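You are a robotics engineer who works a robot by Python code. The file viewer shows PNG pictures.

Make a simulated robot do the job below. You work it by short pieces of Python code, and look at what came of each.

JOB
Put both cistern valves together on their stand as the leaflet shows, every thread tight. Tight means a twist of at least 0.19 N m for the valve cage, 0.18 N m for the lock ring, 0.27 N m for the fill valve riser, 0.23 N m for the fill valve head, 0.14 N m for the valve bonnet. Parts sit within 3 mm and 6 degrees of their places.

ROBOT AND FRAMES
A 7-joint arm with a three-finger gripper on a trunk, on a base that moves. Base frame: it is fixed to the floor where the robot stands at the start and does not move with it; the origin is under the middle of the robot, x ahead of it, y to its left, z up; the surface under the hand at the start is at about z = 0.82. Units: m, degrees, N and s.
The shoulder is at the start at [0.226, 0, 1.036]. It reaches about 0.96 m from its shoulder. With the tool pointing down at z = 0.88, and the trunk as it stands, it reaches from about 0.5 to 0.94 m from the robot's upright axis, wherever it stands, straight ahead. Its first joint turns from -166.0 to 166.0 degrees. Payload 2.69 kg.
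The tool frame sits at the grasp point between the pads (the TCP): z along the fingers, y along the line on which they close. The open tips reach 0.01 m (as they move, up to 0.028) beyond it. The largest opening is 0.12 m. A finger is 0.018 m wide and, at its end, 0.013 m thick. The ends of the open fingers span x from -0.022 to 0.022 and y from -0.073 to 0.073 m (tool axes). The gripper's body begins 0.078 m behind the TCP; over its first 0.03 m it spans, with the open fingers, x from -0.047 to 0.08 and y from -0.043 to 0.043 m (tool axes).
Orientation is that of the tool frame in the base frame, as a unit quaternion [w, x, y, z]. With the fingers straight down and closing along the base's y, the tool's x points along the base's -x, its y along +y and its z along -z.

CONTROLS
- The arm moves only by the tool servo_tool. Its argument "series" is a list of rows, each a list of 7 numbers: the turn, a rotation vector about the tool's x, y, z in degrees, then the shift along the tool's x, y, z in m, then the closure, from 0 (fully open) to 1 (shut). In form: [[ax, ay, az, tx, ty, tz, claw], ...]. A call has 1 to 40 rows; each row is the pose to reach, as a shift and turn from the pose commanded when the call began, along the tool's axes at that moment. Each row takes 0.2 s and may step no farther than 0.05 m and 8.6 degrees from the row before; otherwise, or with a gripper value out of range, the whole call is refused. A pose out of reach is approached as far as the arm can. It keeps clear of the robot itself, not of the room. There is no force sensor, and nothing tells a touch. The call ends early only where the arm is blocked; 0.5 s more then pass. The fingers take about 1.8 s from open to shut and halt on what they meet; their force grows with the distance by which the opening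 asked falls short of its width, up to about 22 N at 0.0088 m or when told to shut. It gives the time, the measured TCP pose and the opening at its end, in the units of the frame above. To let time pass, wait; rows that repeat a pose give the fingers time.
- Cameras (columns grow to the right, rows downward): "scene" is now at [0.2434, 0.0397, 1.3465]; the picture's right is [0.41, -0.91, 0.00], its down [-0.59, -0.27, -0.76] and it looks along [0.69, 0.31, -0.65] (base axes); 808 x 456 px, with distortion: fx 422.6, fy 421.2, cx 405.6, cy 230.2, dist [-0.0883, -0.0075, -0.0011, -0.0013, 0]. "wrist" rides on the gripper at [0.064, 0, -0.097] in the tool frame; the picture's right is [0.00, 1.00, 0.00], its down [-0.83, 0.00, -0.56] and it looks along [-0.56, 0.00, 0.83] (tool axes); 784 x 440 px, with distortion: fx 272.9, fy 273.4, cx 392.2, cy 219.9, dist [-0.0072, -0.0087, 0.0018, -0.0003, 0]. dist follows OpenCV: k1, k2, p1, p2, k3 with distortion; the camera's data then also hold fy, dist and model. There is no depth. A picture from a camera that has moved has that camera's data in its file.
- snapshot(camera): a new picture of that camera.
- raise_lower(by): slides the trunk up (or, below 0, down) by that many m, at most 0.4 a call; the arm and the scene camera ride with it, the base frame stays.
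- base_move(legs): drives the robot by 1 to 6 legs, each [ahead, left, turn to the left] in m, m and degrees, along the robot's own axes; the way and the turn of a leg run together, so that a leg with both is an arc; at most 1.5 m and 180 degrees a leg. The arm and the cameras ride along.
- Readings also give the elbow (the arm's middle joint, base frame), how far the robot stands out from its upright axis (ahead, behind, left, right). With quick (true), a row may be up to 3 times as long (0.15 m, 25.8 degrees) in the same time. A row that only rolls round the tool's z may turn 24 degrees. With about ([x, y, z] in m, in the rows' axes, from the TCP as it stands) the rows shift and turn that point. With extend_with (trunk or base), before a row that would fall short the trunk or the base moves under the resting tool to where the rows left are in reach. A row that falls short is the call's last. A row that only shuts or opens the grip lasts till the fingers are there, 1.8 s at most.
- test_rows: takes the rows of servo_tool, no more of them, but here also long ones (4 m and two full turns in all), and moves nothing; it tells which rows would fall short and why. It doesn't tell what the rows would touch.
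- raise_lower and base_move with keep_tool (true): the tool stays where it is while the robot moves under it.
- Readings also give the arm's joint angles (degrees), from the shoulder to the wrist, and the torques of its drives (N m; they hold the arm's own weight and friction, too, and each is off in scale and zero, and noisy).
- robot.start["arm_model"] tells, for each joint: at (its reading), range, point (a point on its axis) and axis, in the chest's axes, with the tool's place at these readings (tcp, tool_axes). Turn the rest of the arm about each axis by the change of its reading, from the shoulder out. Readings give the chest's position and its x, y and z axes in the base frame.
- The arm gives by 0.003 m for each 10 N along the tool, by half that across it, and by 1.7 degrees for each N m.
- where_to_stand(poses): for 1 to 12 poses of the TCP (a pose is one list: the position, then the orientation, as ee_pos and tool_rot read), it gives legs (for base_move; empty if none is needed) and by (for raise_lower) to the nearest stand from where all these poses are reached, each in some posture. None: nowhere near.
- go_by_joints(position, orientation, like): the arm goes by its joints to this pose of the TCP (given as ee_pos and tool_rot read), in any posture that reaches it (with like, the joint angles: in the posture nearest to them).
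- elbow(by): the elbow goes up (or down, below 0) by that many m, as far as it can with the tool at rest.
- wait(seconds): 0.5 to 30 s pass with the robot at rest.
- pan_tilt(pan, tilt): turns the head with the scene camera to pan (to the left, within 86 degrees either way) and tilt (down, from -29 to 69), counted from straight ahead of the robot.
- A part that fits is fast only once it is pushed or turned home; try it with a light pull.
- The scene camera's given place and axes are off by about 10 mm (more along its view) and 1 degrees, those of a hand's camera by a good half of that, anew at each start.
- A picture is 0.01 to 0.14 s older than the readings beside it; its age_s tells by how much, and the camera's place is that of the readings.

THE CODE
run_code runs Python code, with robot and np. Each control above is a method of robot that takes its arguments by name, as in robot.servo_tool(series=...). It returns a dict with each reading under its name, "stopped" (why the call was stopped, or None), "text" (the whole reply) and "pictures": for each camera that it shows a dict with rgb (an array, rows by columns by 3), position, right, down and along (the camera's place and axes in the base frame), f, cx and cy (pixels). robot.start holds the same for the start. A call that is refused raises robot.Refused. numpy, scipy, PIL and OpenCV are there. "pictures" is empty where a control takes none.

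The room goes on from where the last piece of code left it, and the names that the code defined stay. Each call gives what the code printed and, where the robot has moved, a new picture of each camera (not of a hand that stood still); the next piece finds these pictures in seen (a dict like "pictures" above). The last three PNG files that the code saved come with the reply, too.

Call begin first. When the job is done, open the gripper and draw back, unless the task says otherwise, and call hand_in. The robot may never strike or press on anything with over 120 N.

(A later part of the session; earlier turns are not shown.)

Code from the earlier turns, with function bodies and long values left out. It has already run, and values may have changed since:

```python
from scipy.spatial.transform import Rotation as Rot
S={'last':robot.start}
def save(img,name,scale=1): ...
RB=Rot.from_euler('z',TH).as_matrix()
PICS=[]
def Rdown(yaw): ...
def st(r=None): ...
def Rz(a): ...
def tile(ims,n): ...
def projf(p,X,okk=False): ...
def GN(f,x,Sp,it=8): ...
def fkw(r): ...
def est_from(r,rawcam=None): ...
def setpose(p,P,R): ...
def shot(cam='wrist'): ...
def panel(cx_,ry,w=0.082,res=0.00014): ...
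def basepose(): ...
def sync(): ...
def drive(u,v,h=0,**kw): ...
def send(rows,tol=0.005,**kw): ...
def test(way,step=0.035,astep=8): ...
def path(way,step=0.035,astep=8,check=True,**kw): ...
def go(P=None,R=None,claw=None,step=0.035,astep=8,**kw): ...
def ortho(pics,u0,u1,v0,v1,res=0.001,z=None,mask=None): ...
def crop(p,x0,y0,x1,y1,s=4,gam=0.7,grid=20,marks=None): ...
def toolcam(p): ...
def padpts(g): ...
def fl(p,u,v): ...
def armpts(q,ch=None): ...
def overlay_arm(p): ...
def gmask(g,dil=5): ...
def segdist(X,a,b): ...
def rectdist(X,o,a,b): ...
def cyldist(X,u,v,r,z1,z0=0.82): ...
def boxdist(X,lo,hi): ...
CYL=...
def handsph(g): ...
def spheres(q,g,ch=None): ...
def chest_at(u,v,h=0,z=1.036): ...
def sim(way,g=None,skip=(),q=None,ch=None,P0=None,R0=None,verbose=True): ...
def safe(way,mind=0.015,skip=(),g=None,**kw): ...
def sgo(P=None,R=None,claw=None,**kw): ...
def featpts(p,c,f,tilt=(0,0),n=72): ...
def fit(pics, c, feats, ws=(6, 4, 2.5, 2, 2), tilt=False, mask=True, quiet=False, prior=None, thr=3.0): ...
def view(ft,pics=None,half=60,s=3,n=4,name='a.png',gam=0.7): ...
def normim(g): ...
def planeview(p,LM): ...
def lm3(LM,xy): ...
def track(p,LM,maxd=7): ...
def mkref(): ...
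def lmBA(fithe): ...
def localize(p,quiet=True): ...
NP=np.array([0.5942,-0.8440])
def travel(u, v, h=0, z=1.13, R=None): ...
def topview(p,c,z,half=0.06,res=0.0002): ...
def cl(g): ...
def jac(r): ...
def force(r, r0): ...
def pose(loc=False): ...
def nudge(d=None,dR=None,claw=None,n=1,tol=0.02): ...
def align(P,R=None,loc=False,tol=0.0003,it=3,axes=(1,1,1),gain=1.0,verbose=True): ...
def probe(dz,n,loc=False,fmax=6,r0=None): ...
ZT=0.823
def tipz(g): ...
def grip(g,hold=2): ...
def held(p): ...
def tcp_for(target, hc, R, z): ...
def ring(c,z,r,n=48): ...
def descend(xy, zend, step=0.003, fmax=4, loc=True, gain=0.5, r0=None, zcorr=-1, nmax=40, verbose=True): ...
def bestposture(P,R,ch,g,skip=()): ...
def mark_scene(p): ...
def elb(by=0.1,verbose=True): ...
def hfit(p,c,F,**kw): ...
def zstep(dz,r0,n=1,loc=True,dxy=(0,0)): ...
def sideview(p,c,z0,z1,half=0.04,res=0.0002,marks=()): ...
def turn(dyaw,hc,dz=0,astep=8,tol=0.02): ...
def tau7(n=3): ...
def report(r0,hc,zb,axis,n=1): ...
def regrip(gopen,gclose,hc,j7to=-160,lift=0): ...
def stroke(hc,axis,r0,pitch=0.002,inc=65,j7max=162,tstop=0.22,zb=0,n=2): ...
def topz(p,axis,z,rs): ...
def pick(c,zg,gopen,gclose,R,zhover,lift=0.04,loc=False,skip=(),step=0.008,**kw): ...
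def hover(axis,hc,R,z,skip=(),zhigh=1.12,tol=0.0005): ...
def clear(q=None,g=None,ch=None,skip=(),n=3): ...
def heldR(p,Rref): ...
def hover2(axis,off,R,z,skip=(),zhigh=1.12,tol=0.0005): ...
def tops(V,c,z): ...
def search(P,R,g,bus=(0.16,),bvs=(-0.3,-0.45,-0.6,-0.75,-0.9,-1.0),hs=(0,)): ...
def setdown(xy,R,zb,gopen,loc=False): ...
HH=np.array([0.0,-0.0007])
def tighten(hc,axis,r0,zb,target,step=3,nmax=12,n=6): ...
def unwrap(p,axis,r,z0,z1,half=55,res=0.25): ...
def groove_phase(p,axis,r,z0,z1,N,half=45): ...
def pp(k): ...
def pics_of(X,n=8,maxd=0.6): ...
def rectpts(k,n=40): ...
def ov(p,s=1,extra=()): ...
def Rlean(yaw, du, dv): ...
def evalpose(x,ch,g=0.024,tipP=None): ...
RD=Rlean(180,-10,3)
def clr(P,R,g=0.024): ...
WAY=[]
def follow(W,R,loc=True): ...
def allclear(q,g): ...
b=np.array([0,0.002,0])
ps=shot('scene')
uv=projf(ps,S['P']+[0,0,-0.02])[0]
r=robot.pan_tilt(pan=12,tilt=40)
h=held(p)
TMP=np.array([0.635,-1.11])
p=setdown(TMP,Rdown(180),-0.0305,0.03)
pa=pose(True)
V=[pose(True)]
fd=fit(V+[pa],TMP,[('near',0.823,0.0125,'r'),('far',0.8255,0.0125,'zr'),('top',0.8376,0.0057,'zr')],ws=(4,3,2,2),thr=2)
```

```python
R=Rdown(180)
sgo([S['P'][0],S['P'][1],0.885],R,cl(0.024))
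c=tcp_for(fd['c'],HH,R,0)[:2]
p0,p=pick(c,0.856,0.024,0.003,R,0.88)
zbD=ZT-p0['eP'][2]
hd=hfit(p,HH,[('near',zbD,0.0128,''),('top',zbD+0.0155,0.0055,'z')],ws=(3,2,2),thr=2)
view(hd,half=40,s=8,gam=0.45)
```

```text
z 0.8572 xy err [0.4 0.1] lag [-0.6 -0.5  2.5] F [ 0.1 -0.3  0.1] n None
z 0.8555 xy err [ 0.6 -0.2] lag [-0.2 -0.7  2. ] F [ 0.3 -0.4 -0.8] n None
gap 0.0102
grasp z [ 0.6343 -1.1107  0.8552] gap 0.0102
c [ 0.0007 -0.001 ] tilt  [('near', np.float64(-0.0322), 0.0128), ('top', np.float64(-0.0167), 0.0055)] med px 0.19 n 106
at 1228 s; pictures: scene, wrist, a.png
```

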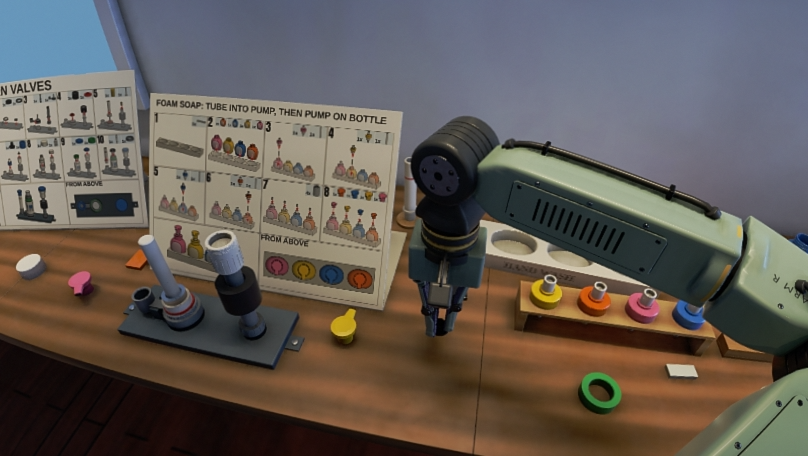

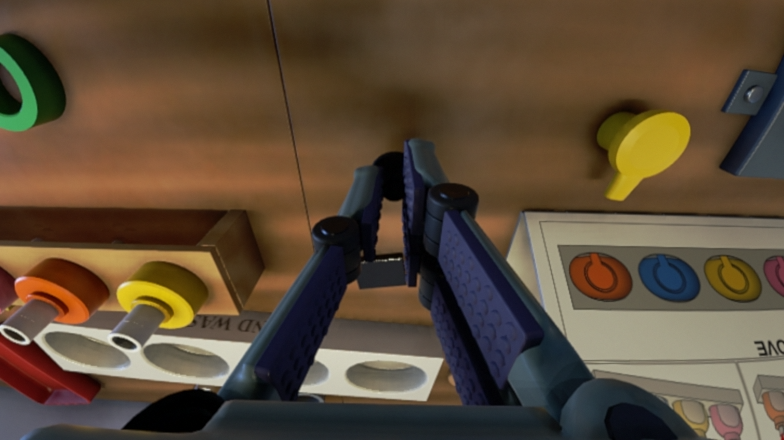

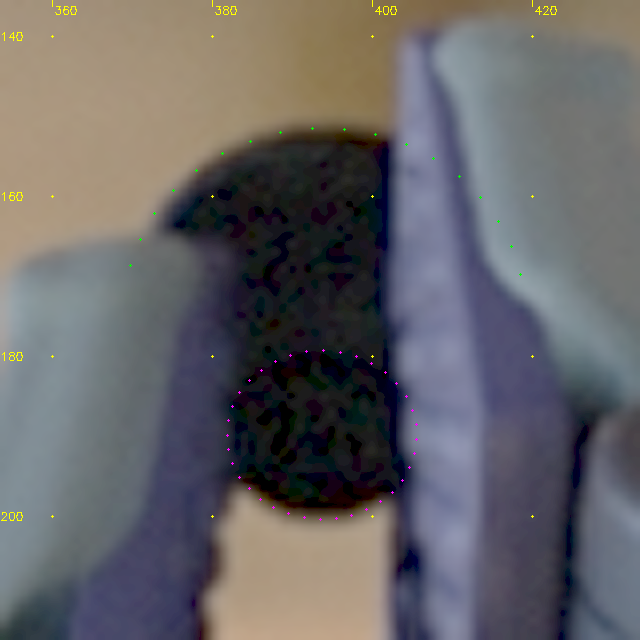

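```python
HD=hd['c'].copy()
travel(0.03,-0.95)
r=robot.pan_tilt(pan=12,tilt=36);S['last']=r
V=[]
for yaw in (130,230,180):
    R=Rdown(yaw);P=np.r_[NP+R[:2,0]*0.022,1.0125-zbD+0.012]
    safe([([P[0],P[1],1.075],R,None),(P,None,None)],skip=('fill',));V.append(pose(True))
print([v['nloc'] for v in V])
fc=fit(V,NP,[('top',1.0125,0.0134,'zr'),('top',1.0125,0.0175,'zr')],ws=(4,3,2,2))
view(fc,half=55,s=5)
```

```text
t 1232.5 P [ 0.6127 -0.8606  1.1304] yaw -179.9 zax [ 0.001  0.004 -1.   ] gap 0.0102 stop None
   j [48.4, 120.6, -57.9, 103.8, 129.6, -108.7, 70.4] tau [0.5, 11.85, 8.67, -3.78, 0.39, 0.15, 0.06] base [ 0.032 -0.959] -0.4 elb [ 0.475 -1.165  1.23 ] trunk [-0.606, 0.007]
[149, 163, 39]
c [ 0.5945 -0.8442] tilt  [('top', np.float64(1.0122), np.float64(0.0135)), ('top', np.float64(1.014), np.float64(0.0171))] med px 0.15 n 75
at 1241 s; pictures: scene, wrist, a.png
```

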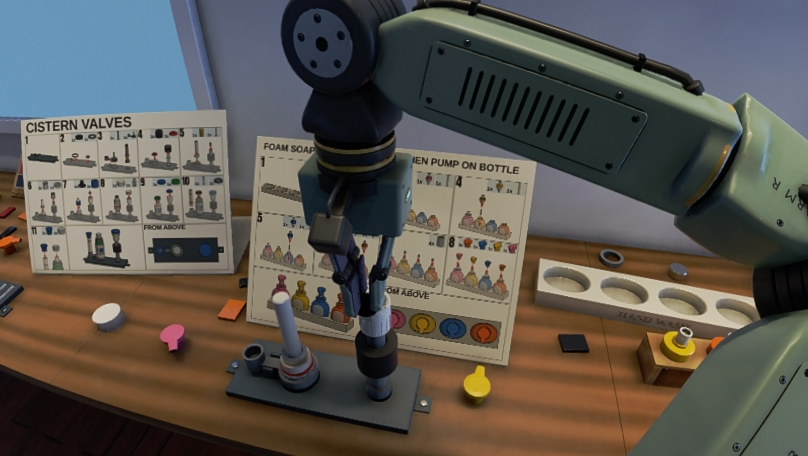

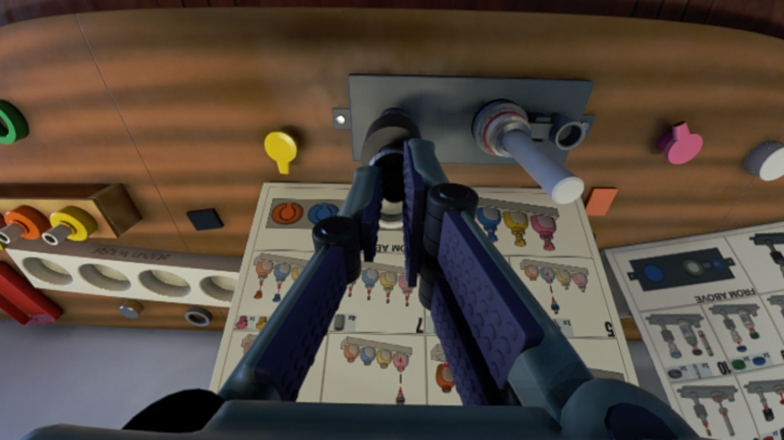

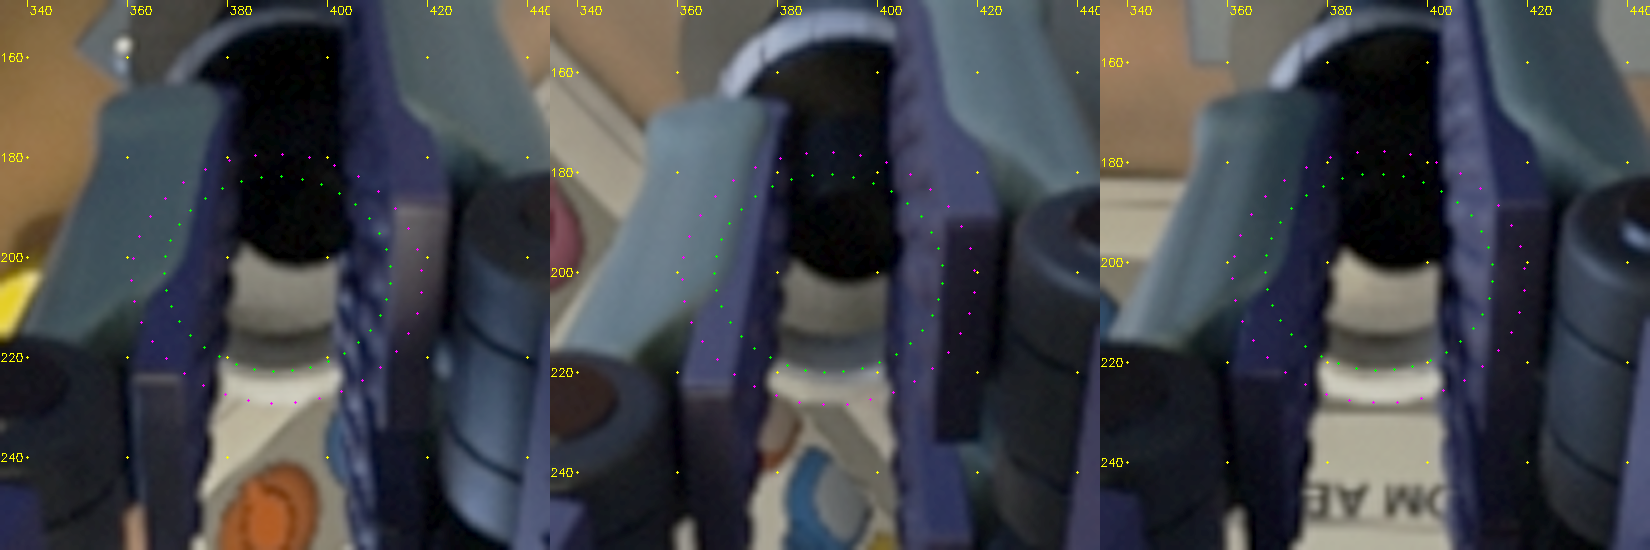

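```python
V2=[]
for yaw in (140,180,225):
    R=Rdown(yaw);P=np.r_[NP-R[:2,0]*0.034,1.0125-zbD+0.006]
    safe([([P[0],P[1],1.062],R,None),(P,None,None)],skip=('fill',));V2.append(pose(True))
print([v['nloc'] for v in V2])
fc=fit(V+V2,NP,[('top',1.0125,0.0134,'zr'),('top',1.0125,0.0171,'zr')],ws=(3,2,2))
view(fc,pics=V2,half=55,s=5)
R=Rdown(225);P=tcp_for(fc['c'],HD,R,1.0125-zbD+0.005)
go([S['P'][0],S['P'][1],1.058]);go([P[0],P[1],1.058]);go(P)
p=align(P,R,loc=True,gain=0.7,it=4)
```

```text
[162, 97, 155]
c [ 0.5937 -0.8439] tilt  [('top', np.float64(1.0137), np.float64(0.0132)), ('top', np.float64(1.0135), np.float64(0.0179))] med px 0.34 n 482
  align err [ 0.43 -0.12 -0.62] 0.33 nloc 148
  align err [-0.14 -0.45 -0.53] 0.33 nloc 147
  align err [-0.15 -0.24  0.58] 0.21 nloc 148
  align err [-0.06 -0.36 -0.45] 0.30 nloc 148
  align err [-0.15 -0.49  0.51] 0.21 nloc 147
at 1250 s; pictures: scene, wrist, a.png
```

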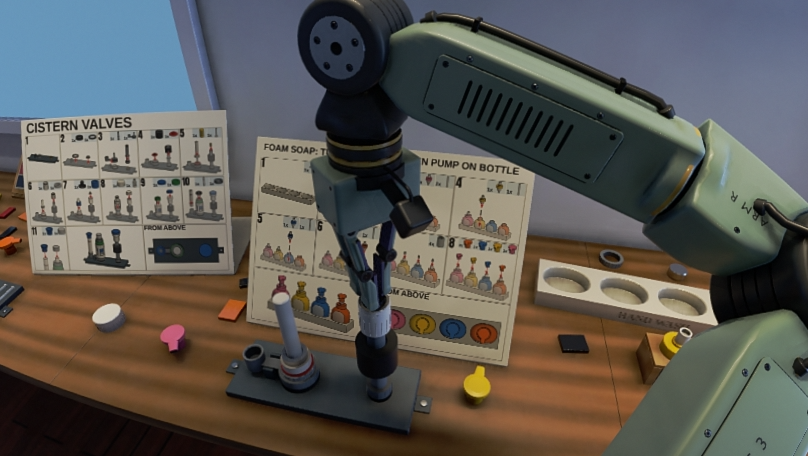

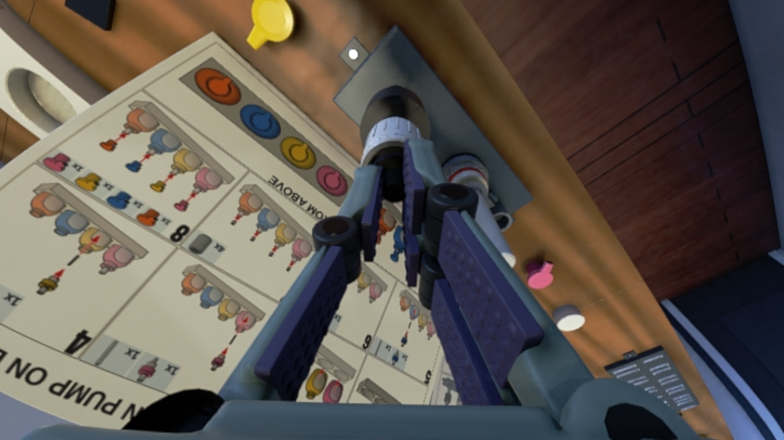

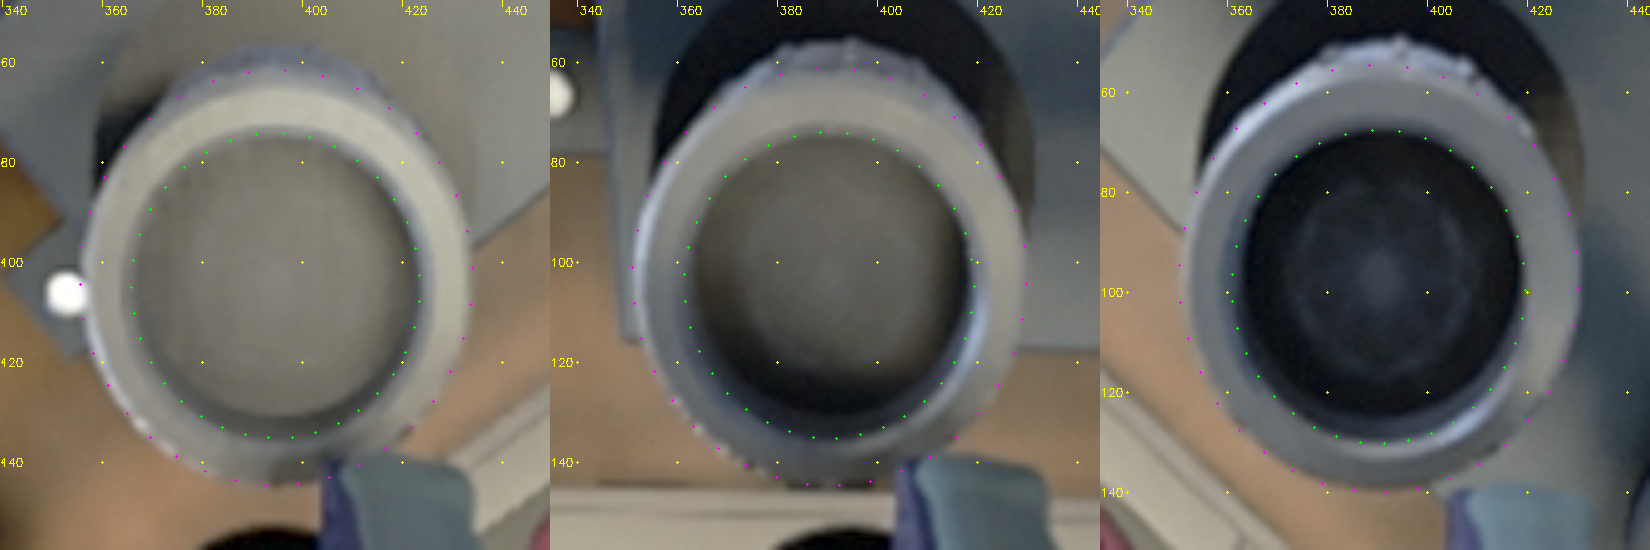

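```python
NH=np.array([0.5940,-0.8440]);P=tcp_for(NH,HD,R,0)
r0=S['last']
p=descend(P[:2],1.0125-zbD-0.011,0.0012,fmax=2.5,loc=True,gain=0.5,r0=r0,zcorr=1.0125-zbD-0.003)
print('disc bottom',p['eP'][2]+zbD,'tips',p['eP'][2]-0.023)
save(crop(p,342,110,442,230,7,0.45),'a.png')
```

```text
z 1.0480 xy err [ 0.  -0.4] lag [0.2 0.7 0.2] F [-0.4 -0.3 -0.3] n 143
z 1.0466 xy err [-0.1  0.1] lag [0.1 1.  0. ] F [-0.2 -0.1 -0.5] n 145
z 1.0465 xy err [-0.2  0.1] lag [-0.1  1.   1.1] F [-0.3 -0.4  2.4] n 145
z 1.0433 xy err [-0.2 -0. ] lag [-0.2  0.9 -0.9] F [-0.4 -0.1 -0.8] n 143
z 1.0423 xy err [-0.4 -0. ] lag [-0.4  0.9 -0.7] F [-0.7  0.  -0.2] n 142
z 1.0412 xy err [-0.3 -0.1] lag [-0.6  0.9 -0.7] F [-0.3 -0.1  0.4] n 143
z 1.0403 xy err [-0.3 -0.1] lag [-0.6  0.9 -0.3] F [ 0.1  0.3 -0.9] n 143
z 1.0402 xy err [-0.4 -0.1] lag [-0.6  0.9  0.8] F [-0.1 -0.3  2.6] n 143
contact
disc bottom 1.0080145638541396 tips 1.01723760459361
at 1254 s; pictures: scene, wrist, a.png
```

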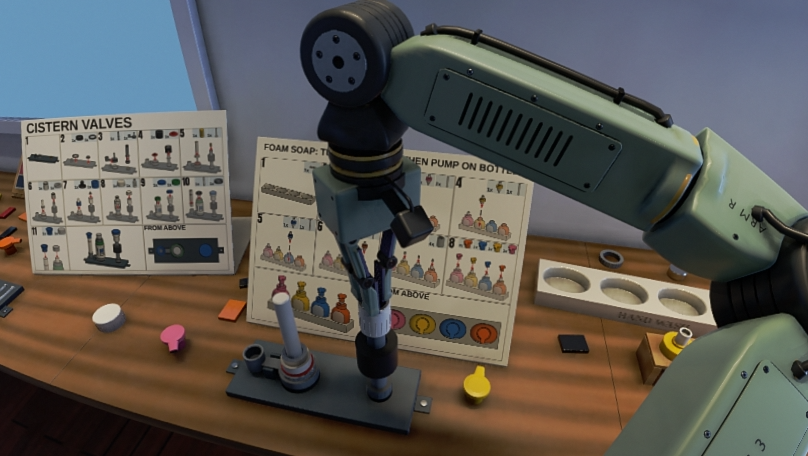

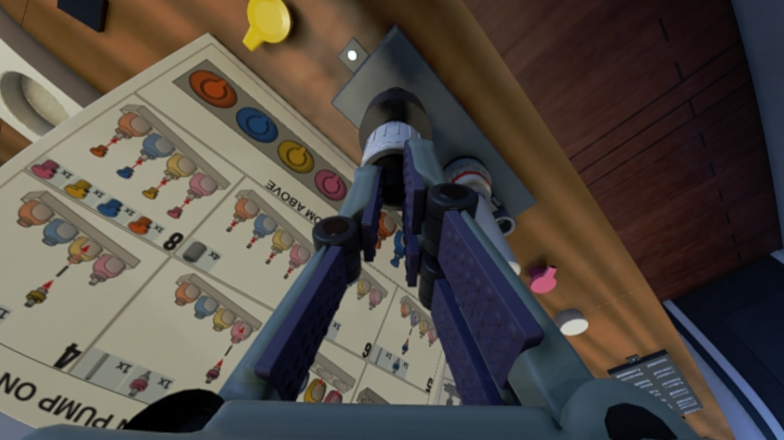

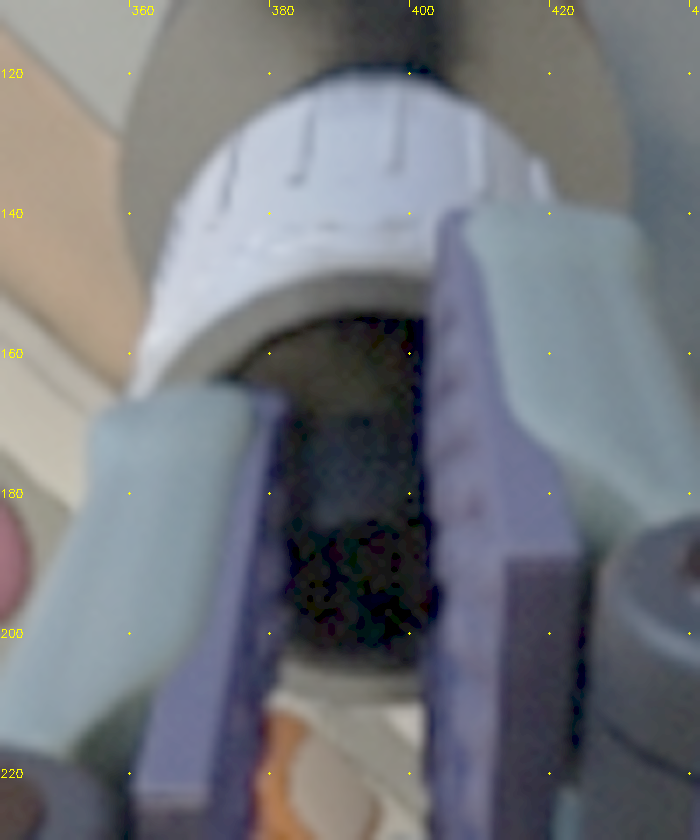

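```python
for z0 in (1.008,1.005):
    f_=fit(V+V2,NH,[('far',z0,0.0132,'z')],ws=(2,2),prior=lambda x:(x[:2]-NH)*1e5)
view(f_,pics=V+V2,half=45,s=5,n=3)
p=zstep(-0.0008,r0,3)
```

```text
c [ 0.594 -0.844] tilt  [('far', np.float64(1.0057), 0.0132)] med px 0.66 n 100
c [ 0.594 -0.844] tilt  [('far', np.float64(1.0048), 0.0132)] med px 0.34 n 130
cmd 1.0386 est [ 0.5948 -0.8442  1.0402] lag [-0.6  1.   1.6] F [ 0.3 -1.9  2.8] gap 0.01 n 142
cmd 1.0378 est [ 0.5947 -0.8441  1.0401] lag [-0.7  1.1  2.3] F [ 0.1 -2.8  6.2] gap 0.01 n 142
cmd 1.0370 est [ 0.5947 -0.8441  1.0401] lag [-0.8  1.1  3.1] F [ 0.1 -0.7  7.9] gap 0.01 n 142
at 1255 s; pictures: scene, wrist, a.png
```

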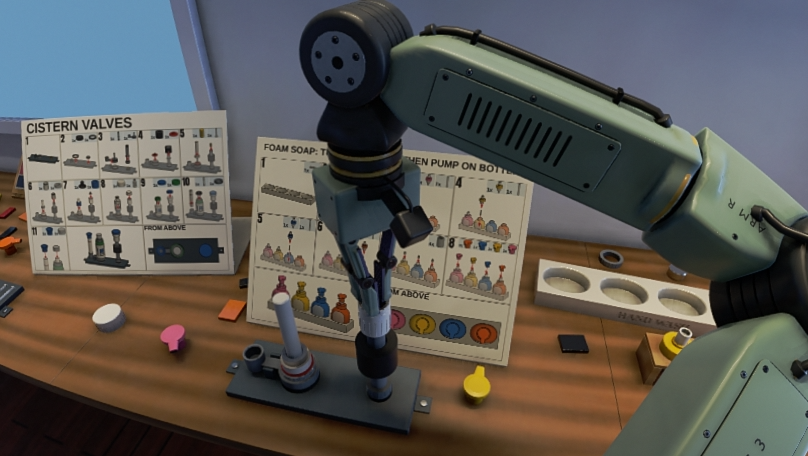

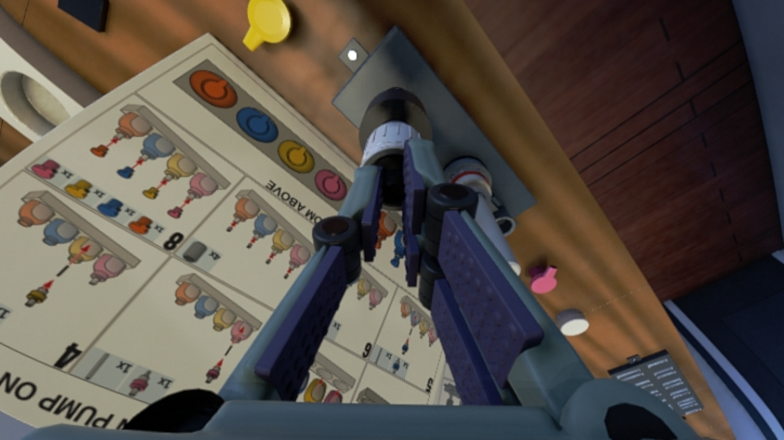

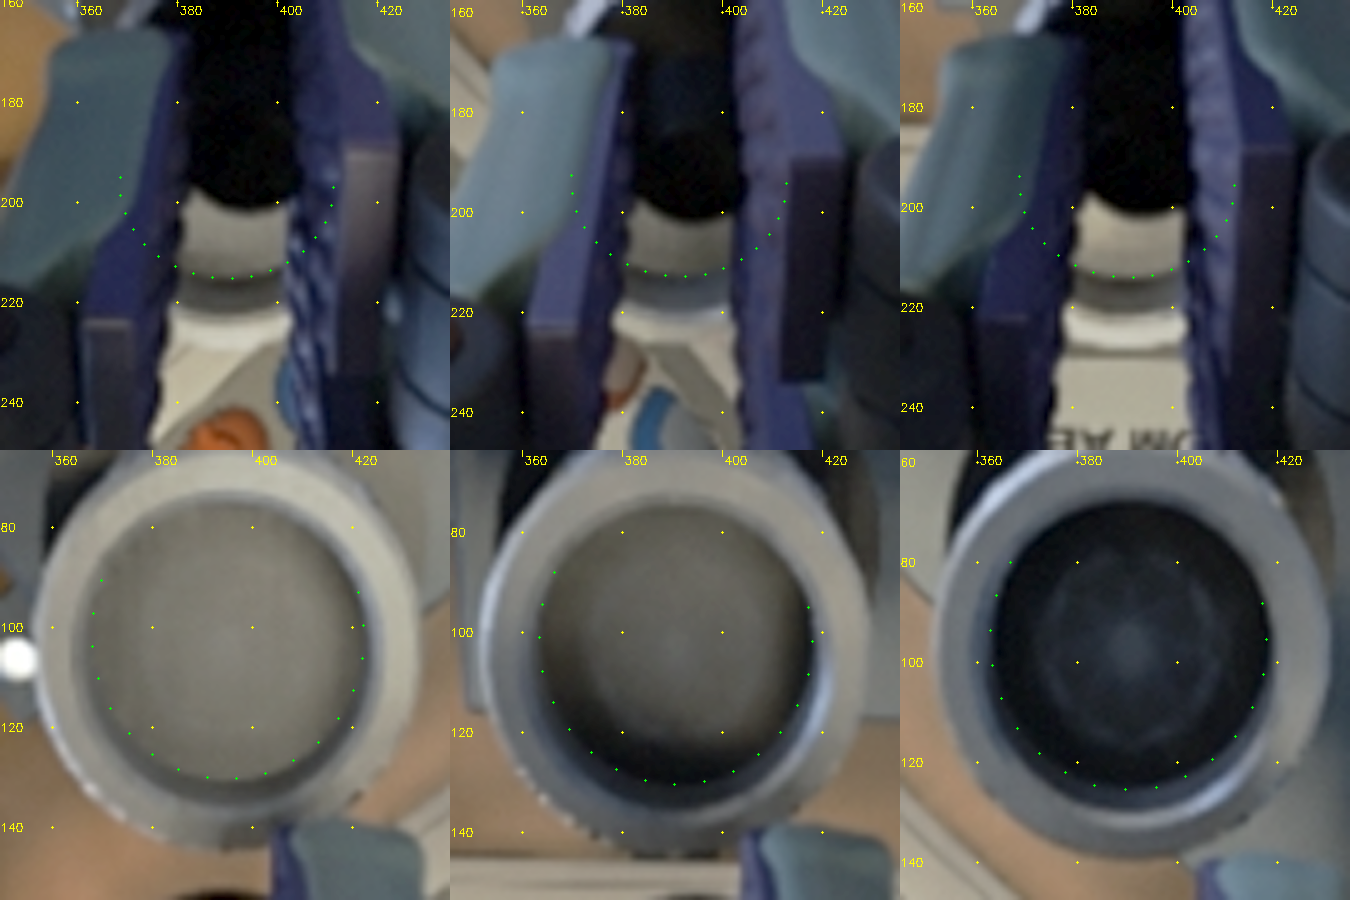

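```python
pa=p
for i in range(5):
    p=zstep(-0.0008,r0,1)
    if force(S['last'],r0)[2]>17: break
save(tile([crop(a,352,130,432,220,8,0.45,grid=10) for a in (pa,p)],2),'a.png')
```

```text
cmd 1.0362 est [ 0.5947 -0.8442  1.0401] lag [-0.7  0.9  3.9] F [ 0.1 -0.4 10.5] gap 0.01 n 142
cmd 1.0354 est [ 0.5948 -0.8442  1.0401] lag [-0.7  1.   4.7] F [-2.1 -0.4  9.1] gap 0.01 n 142
cmd 1.0346 est [ 0.5948 -0.8442  1.0401] lag [-0.6  1.   5.5] F [-2.6 -1.  13.7] gap 0.01 n 144
cmd 1.0338 est [ 0.5948 -0.8442  1.04  ] lag [-0.7  1.   6.2] F [-2.5 -1.4 16.2] gap 0.01 n 143
cmd 1.0330 est [ 0.5947 -0.8442  1.04  ] lag [-0.7  1.   7. ] F [-2.4 -1.4 18. ] gap 0.01 n 143
at 1257 s; pictures: scene, wrist, a.png
```

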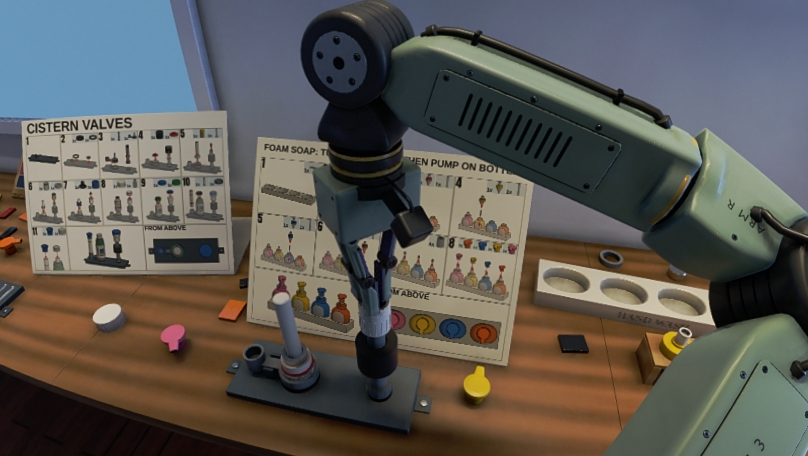

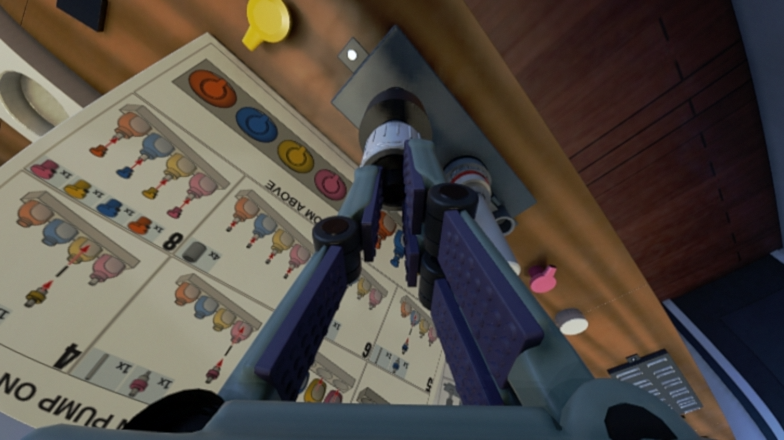

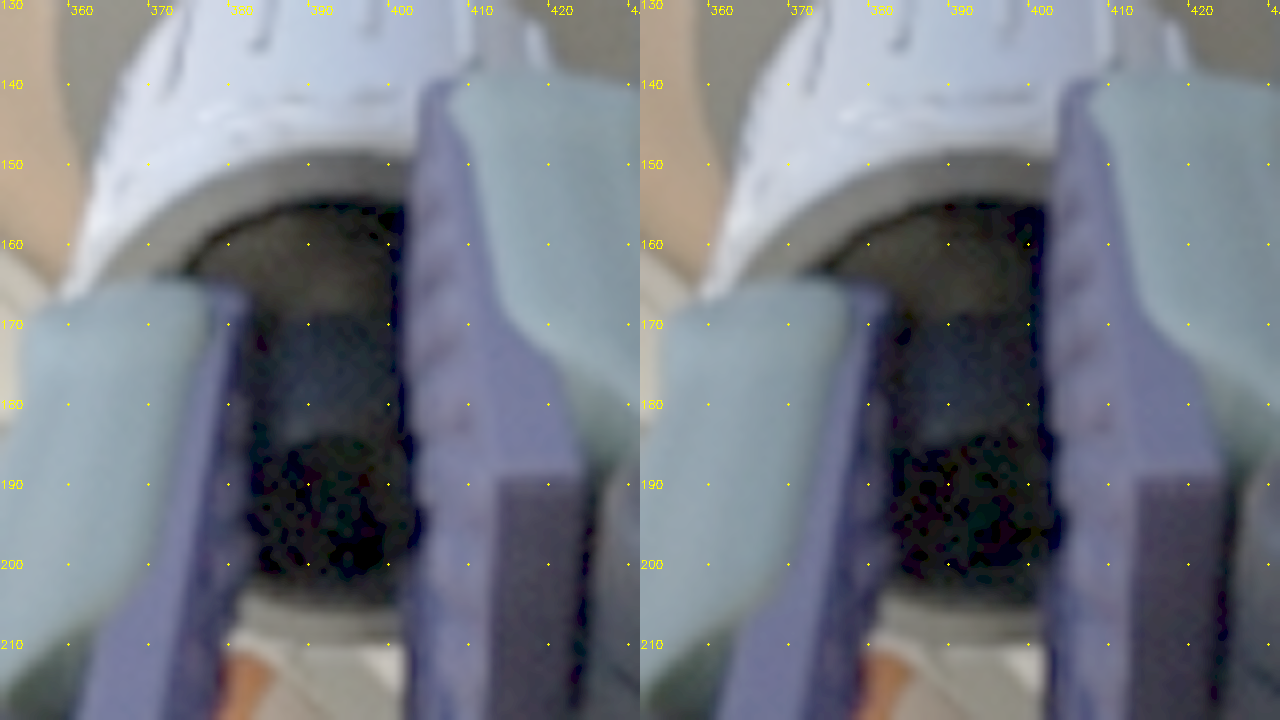

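```python
nudge([0,0,0.0072],n=4);pa=pose(True);print(pa['eP'],force(S['last'],r0).round(1))
grip(0.035);pb=pose(True)
nudge([0,0,0.018],n=3);W=[pose(True)]
for yaw,o in ((225,0.03),(140,0.03),(180,0.0),(180,-0.03)):
    R_=Rdown(yaw);sgo(np.r_[NH+R_[:2,0]*o,1.058],R_,skip=('fill',));W.append(pose(True))
fk2=fit(W+[pb],NH,[('top',1.022,0.0055,'z'),('top',1.0137,0.0176,'z'),('far',1.009,0.0128,'z')],ws=(3,2,2),thr=2)
view(fk2,half=40,s=6,n=3,gam=0.45)
save(tile([crop(a,352,130,432,220,8,0.45,grid=10) for a in (pa,pb)],2),'b.png')
```

```text
[ 0.5952 -0.8445  1.0402] [-0.7  0.3 -1.3]
gap 0.0342
c [ 0.5941 -0.8438] tilt  [('top', np.float64(1.0233), 0.0055), ('top', np.float64(1.0139), 0.0176), ('far', np.float64(1.0136), 0.0128)] med px 0.49 n 974
at 1265 s; pictures: scene, wrist, a.png, b.png
```

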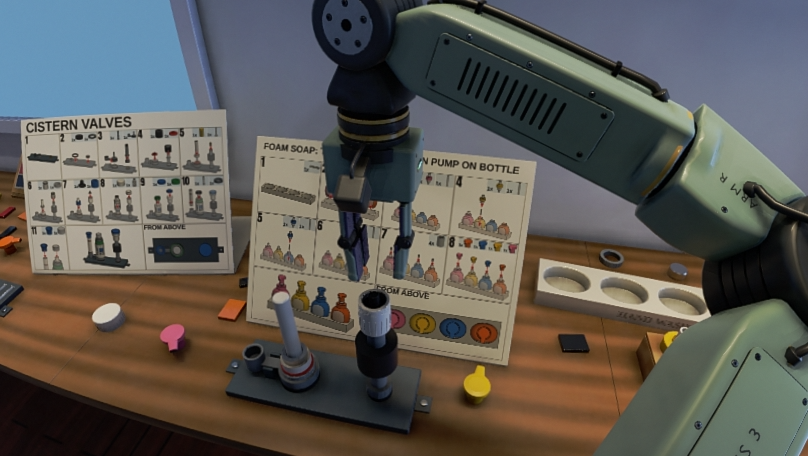

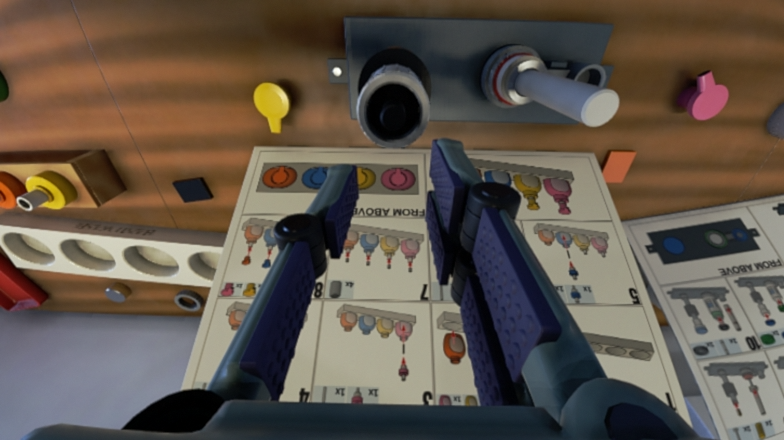

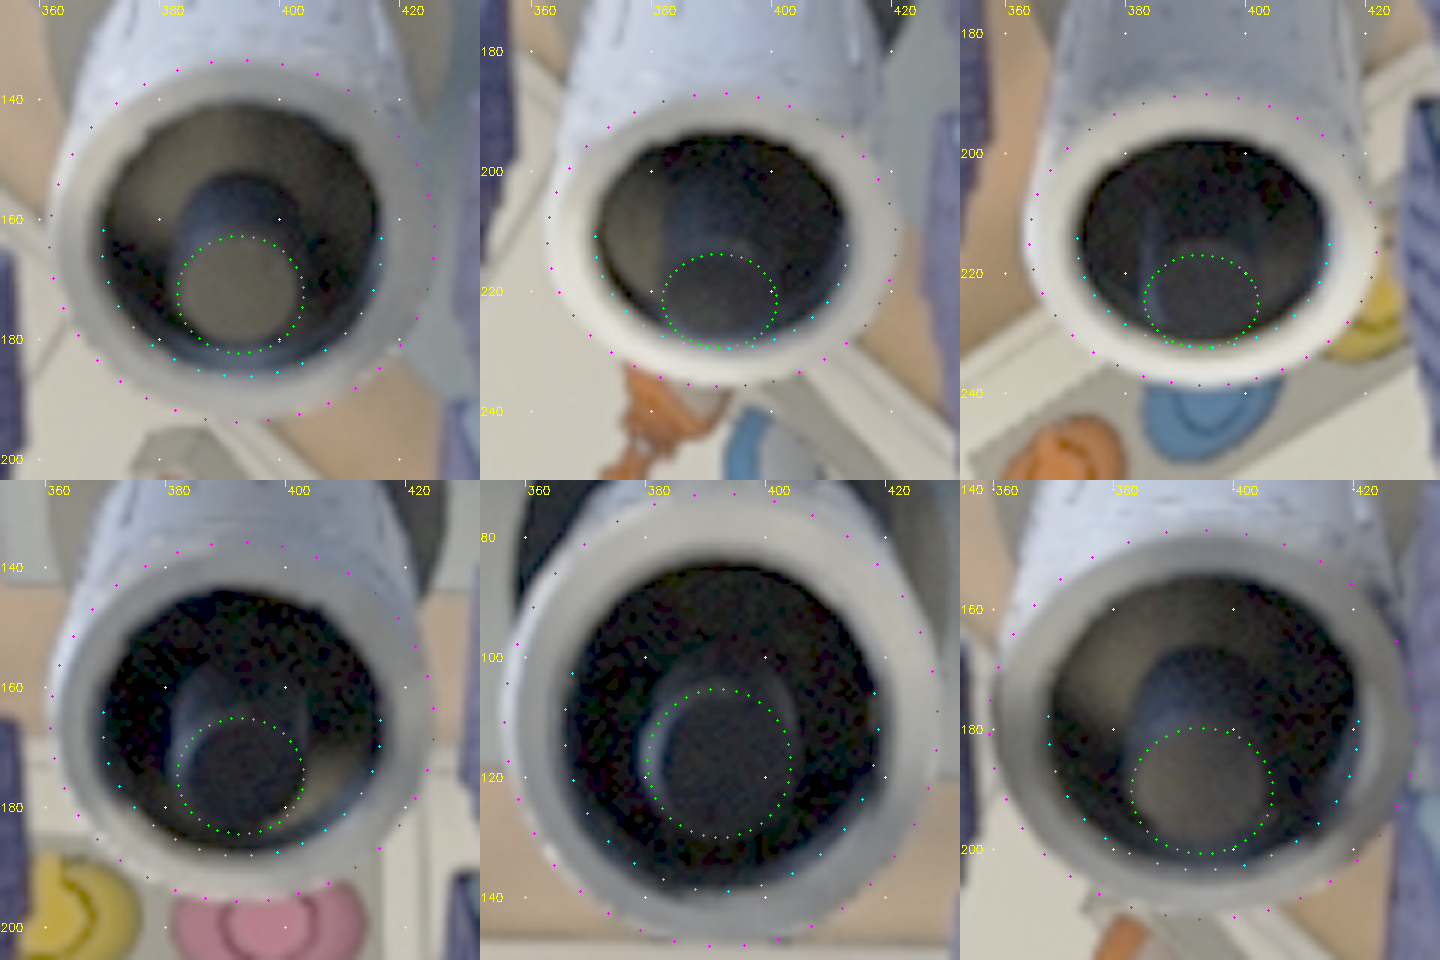

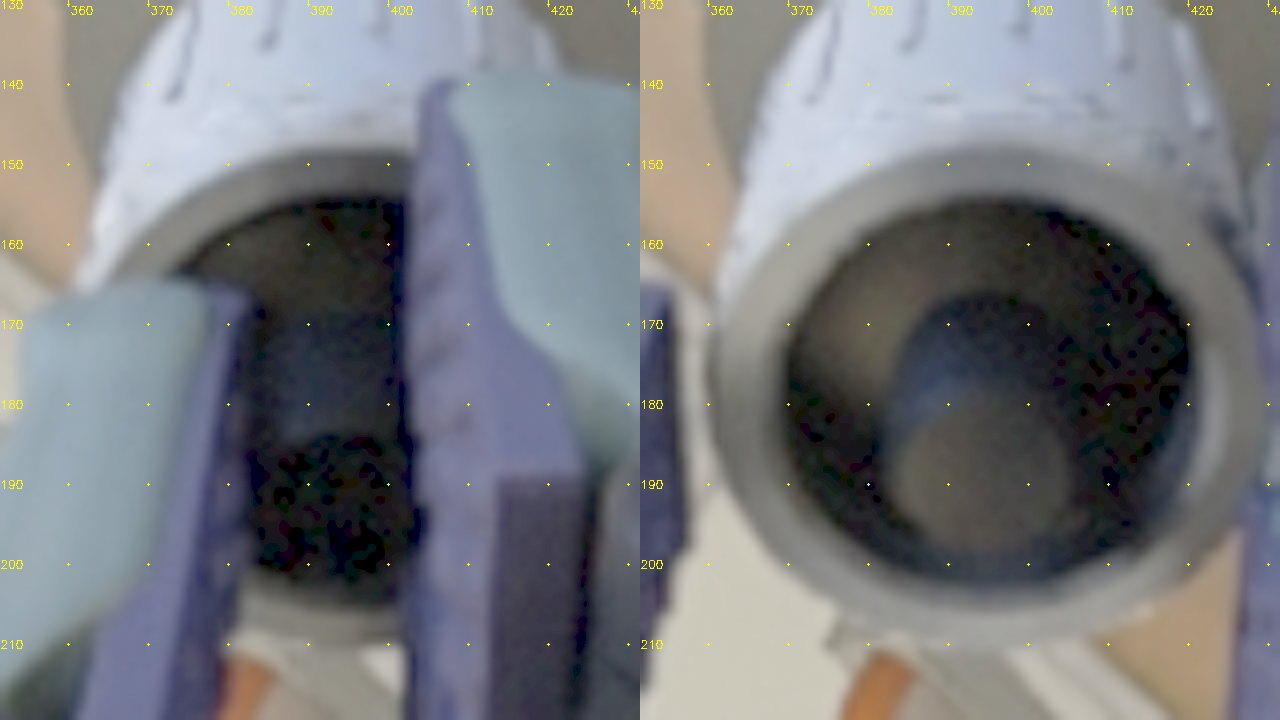

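```python
R=Rdown(225)
sgo(np.r_[NH,1.06],R,cl(0.0),skip=('fill',));grip(0.0)
P=tcp_for(NH,[0,0.003],R,1.054);go(P);p=align(P,R,loc=True,gain=0.7,it=2,tol=0.0005)
r0=S['last']
p=descend(P[:2],1.038,0.001,fmax=3,loc=True,gain=0.3,r0=r0)
for i in range(6):
    p=zstep(-0.001,r0,1)
    if force(S['last'],r0)[2]>15: break
save(crop(p,342,110,442,230,7,0.45),'a.png')
nudge([0,0,0.02],n=4)
```

```text
gap 0.0
  align err [-0.31 -0.89 -0.57] 0.16 nloc 145
  align err [-0.35  0.04  0.36] 0.17 nloc 144
z 1.0537 xy err [ 0.4 -0.1] lag [0.7 0.5 1.1] F [ 0.2  0.  -0. ] n 144
z 1.0526 xy err [-0.6 -0.2] lag [-0.2  0.4  1. ] F [ 0.1 -0.3  0.7] n 144
z 1.0506 xy err [-0.7  0.7] lag [-0.4  1.2  0. ] F [-0.2 -0.4  1.2] n 145
z 1.0496 xy err [-0.7 -0.4] lag [-0.6  0.3 -0. ] F [-0.2 -0.3  1.4] n 143
z 1.0485 xy err [-1.6 -0.4] lag [-1.8  0.2 -0.1] F [ 0.1 -0.4 -0.1] n 143
z 1.0479 xy err [-0.6 -0.2] lag [-1.2  0.3  0.3] F [-0.1 -0.3  0.8] n 143
z 1.0469 xy err [-0.7 -0.1] lag [-1.5  0.3  0.3] F [ 0.  -0.2  0.9] n 143
z 1.0467 xy err [-0.2 -0.2] lag [-1.2  0.2  1.1] F [-1.2 -0.6  2.7] n 143
z 1.0466 xy err [-0.1 -0.1] lag [-1.2  0.2  2. ] F [-2.9 -1.5  6.9] n 143
contact
cmd 1.0436 est [ 0.5916 -0.842   1.0465] lag [-1.3  0.2  2.9] F [-3.1 -1.2  8.7] gap 0.0 n 143
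cmd 1.0426 est [ 0.5916 -0.842   1.0464] lag [-1.3  0.3  3.8] F [-2.5 -1.7 11.8] gap 0.0 n 143
cmd 1.0416 est [ 0.5918 -0.842   1.0465] lag [-1.2  0.3  4.9] F [-4.6 -1.5 11. ] gap 0.0 n 143
cmd 1.0406 est [ 0.5917 -0.842   1.0463] lag [-1.3  0.3  5.7] F [-2.6 -1.8 12.3] gap 0.0 n 143
cmd 1.0396 est [ 0.5917 -0.842   1.0464] lag [-1.3  0.2  6.8] F [-5.1 -1.9 16.4] gap 0.0 n 143
at 1277 s; pictures: scene, wrist, a.png
```

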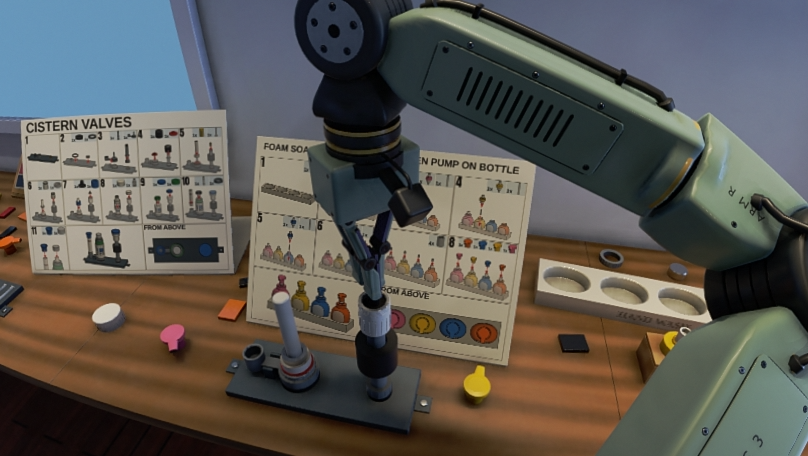

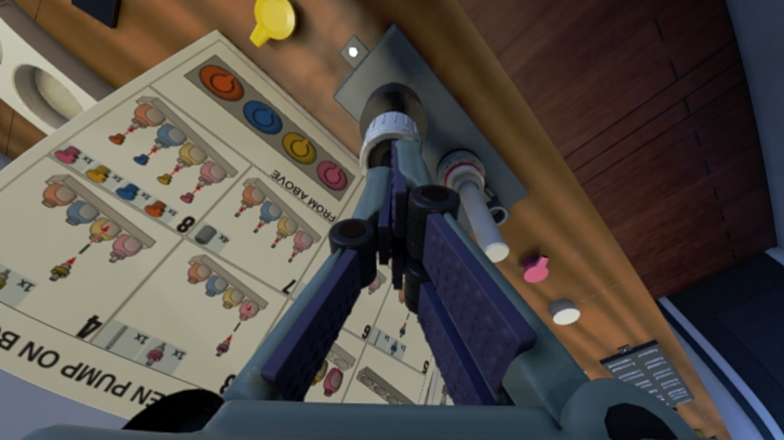

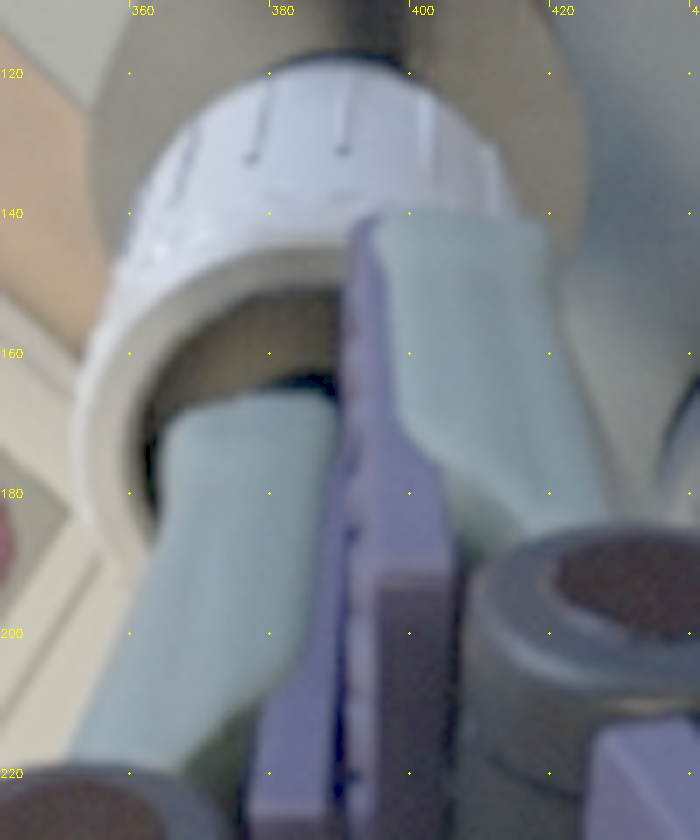

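```python
CYL['fill']=(0.594,-0.844,0.018,1.023)
bs=np.array([RB.T@[p_['base'][0],p_['base'][1],0] for p_ in PICS if p_.get('base')]);print(bs.min(0),bs.max(0)); print(np.unique(bs[:,:2].round(2),axis=0))
o=pics_of(np.array([0.592,-1.625,0.84]),6,0.8);print([(round(a[0],2),a[1]) for a in o])
save(tile([crop(PICS[i],uv[0]-110,uv[1]-110,uv[0]+110,uv[1]+110,2,0.6) for d,i,uv in o],3),'a.png')
for yaw in (180,210,240,270,150):
    print(yaw);search(np.array([0.592,-1.625,0.85]),Rdown(yaw),0.06,bus=(0.03,),bvs=(-1.6,-1.7))
```

```text
[-0.001  -1.5935  0.    ] [0.1554 0.1976 0.    ]
[[-0.   -0.  ]
 [ 0.01 -0.46]
 [ 0.02 -1.08]
 [ 0.02 -0.97]
 [ 0.02 -0.95]
 [ 0.03 -1.14]
 [ 0.03 -0.96]
 [ 0.03 -0.95]
 [ 0.03 -0.94]
 [ 0.03 -0.85]
 [ 0.04 -1.37]
 [ 0.04 -0.95]
 [ 0.04 -0.86]
 [ 0.04 -0.85]
 [ 0.04 -0.32]
 [ 0.04 -0.31]
 [ 0.05 -1.24]
 [ 0.05 -1.2 ]
 [ 0.05 -0.96]
 [ 0.05 -0.86]
 [ 0.1  -0.55]
 [ 0.12 -1.59]
 [ 0.12  0.2 ]
 [ 0.13 -1.49]
 [ 0.13 -1.09]
 [ 0.13 -0.6 ]
 [ 0.14 -1.2 ]
 [ 0.15 -1.  ]
 [ 0.16 -0.93]]
[(np.float64(0.39), 61), (np.float64(0.47), 60), (np.float64(0.58), 190)]
180
0.03 -1.6 0 [0.018, 0.018, 0.018, 0.018] ([(0.018, 'cage', 'fing'), (0.103, 'rack', 'fing')], array([ 73., 124., -95., 135., 113., -63.,  55.]))
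0.03 -1.7 0 [0.018, 0.018, 0.018, 0.018] ([(0.018, 'cage', 'fing'), (0.103, 'rack', 'fing')], array([ 55., 124., -96., 134., 113., -63.,  72.]))
210
0.03 -1.6 0 [0.019, 0.019, 0.019, 0.019] ([(0.019, 'cage', 'fing'), (0.118, 'rack', 'hand')], array([ 73., 124., -95., 135., 113., -63.,  25.]))
0.03 -1.7 0 [0.019, 0.019, 0.019, 0.019] ([(0.019, 'cage', 'fing'), (0.118, 'rack', 'hand')], array([ 55., 124., -96., 134., 113., -63.,  42.]))
240
0.03 -1.6 0 [0.022, 0.022, 0.022, 0.022] ([(0.022, 'cage', 'fing'), (0.115, 'rack', 'hand')], array([ 73., 124., -95., 135., 113., -63.,  -5.]))
0.03 -1.7 0 [0.022, 0.022, 0.022, 0.022] ([(0.022, 'cage', 'fing'), (0.115, 'rack', 'hand')], array([ 55., 124., -96., 134., 113., -63.,  12.]))
270
0.03 -1.6 0 [0.029, 0.029, 0.029, 0.029] ([(0.029, 'cage', 'hand'), (0.12, 'rack', 'hand')], array([ 73., 124., -95., 135., 113., -63., -35.]))
0.03 -1.7 0 [0.029, 0.029, 0.029, 0.029] ([(0.029, 'cage', 'hand'), (0.12, 'rack', 'hand')], array([ 55., 124., -96., 134., 113., -63., -18.]))
150
0.03 -1.6 0 [0.014, 0.014, 0.014, 0.014] ([(0.014, 'cage', 'hand'), (0.101, 'rack', 'fing')], array([ 73., 124., -95., 135., 113., -63.,  85.]))
0.03 -1.7 0 [0.014, 0.014, 0.014, 0.014] ([(0.014, 'cage', 'hand'), (0.101, 'rack', 'fing')], array([ 55., 124., -96., 134., 113., -63., 102.]))
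at 1277 s; pictures: a.png
```

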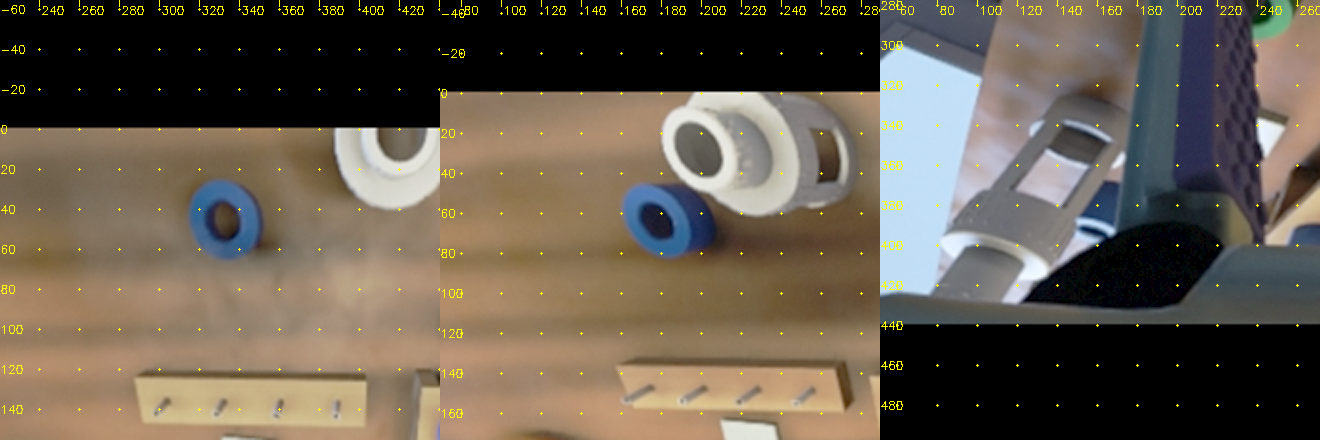

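```python
sgo([0.594,-0.844,1.13],Rdown(180),cl(0.06),skip=('fill',))
travel(0.04,-1.5)
ims=[]
for pan,tilt in ((-85,55),(-60,25),(-85,20),(-10,42)):
    S['last']=robot.pan_tilt(pan=pan,tilt=tilt);ims.append(shot('scene')['rgb'])
save(tile(ims,2),'a.png')
```

```text
t 1283.6 P [ 0.6273 -1.3893  1.1308] yaw -178.6 zax [-0.003 -0.001 -1.   ] gap 0.0604 stop None
   j [48.9, 119.5, -57.1, 103.9, 129.0, -109.9, 70.3] tau [0.32, 12.63, 8.17, -3.88, 0.42, 0.05, 0.04] base [ 0.045 -1.493] 0.6 elb [ 0.496 -1.696  1.224] trunk [-0.605, 0.008]
at 1290 s; pictures: scene, wrist, a.png
```

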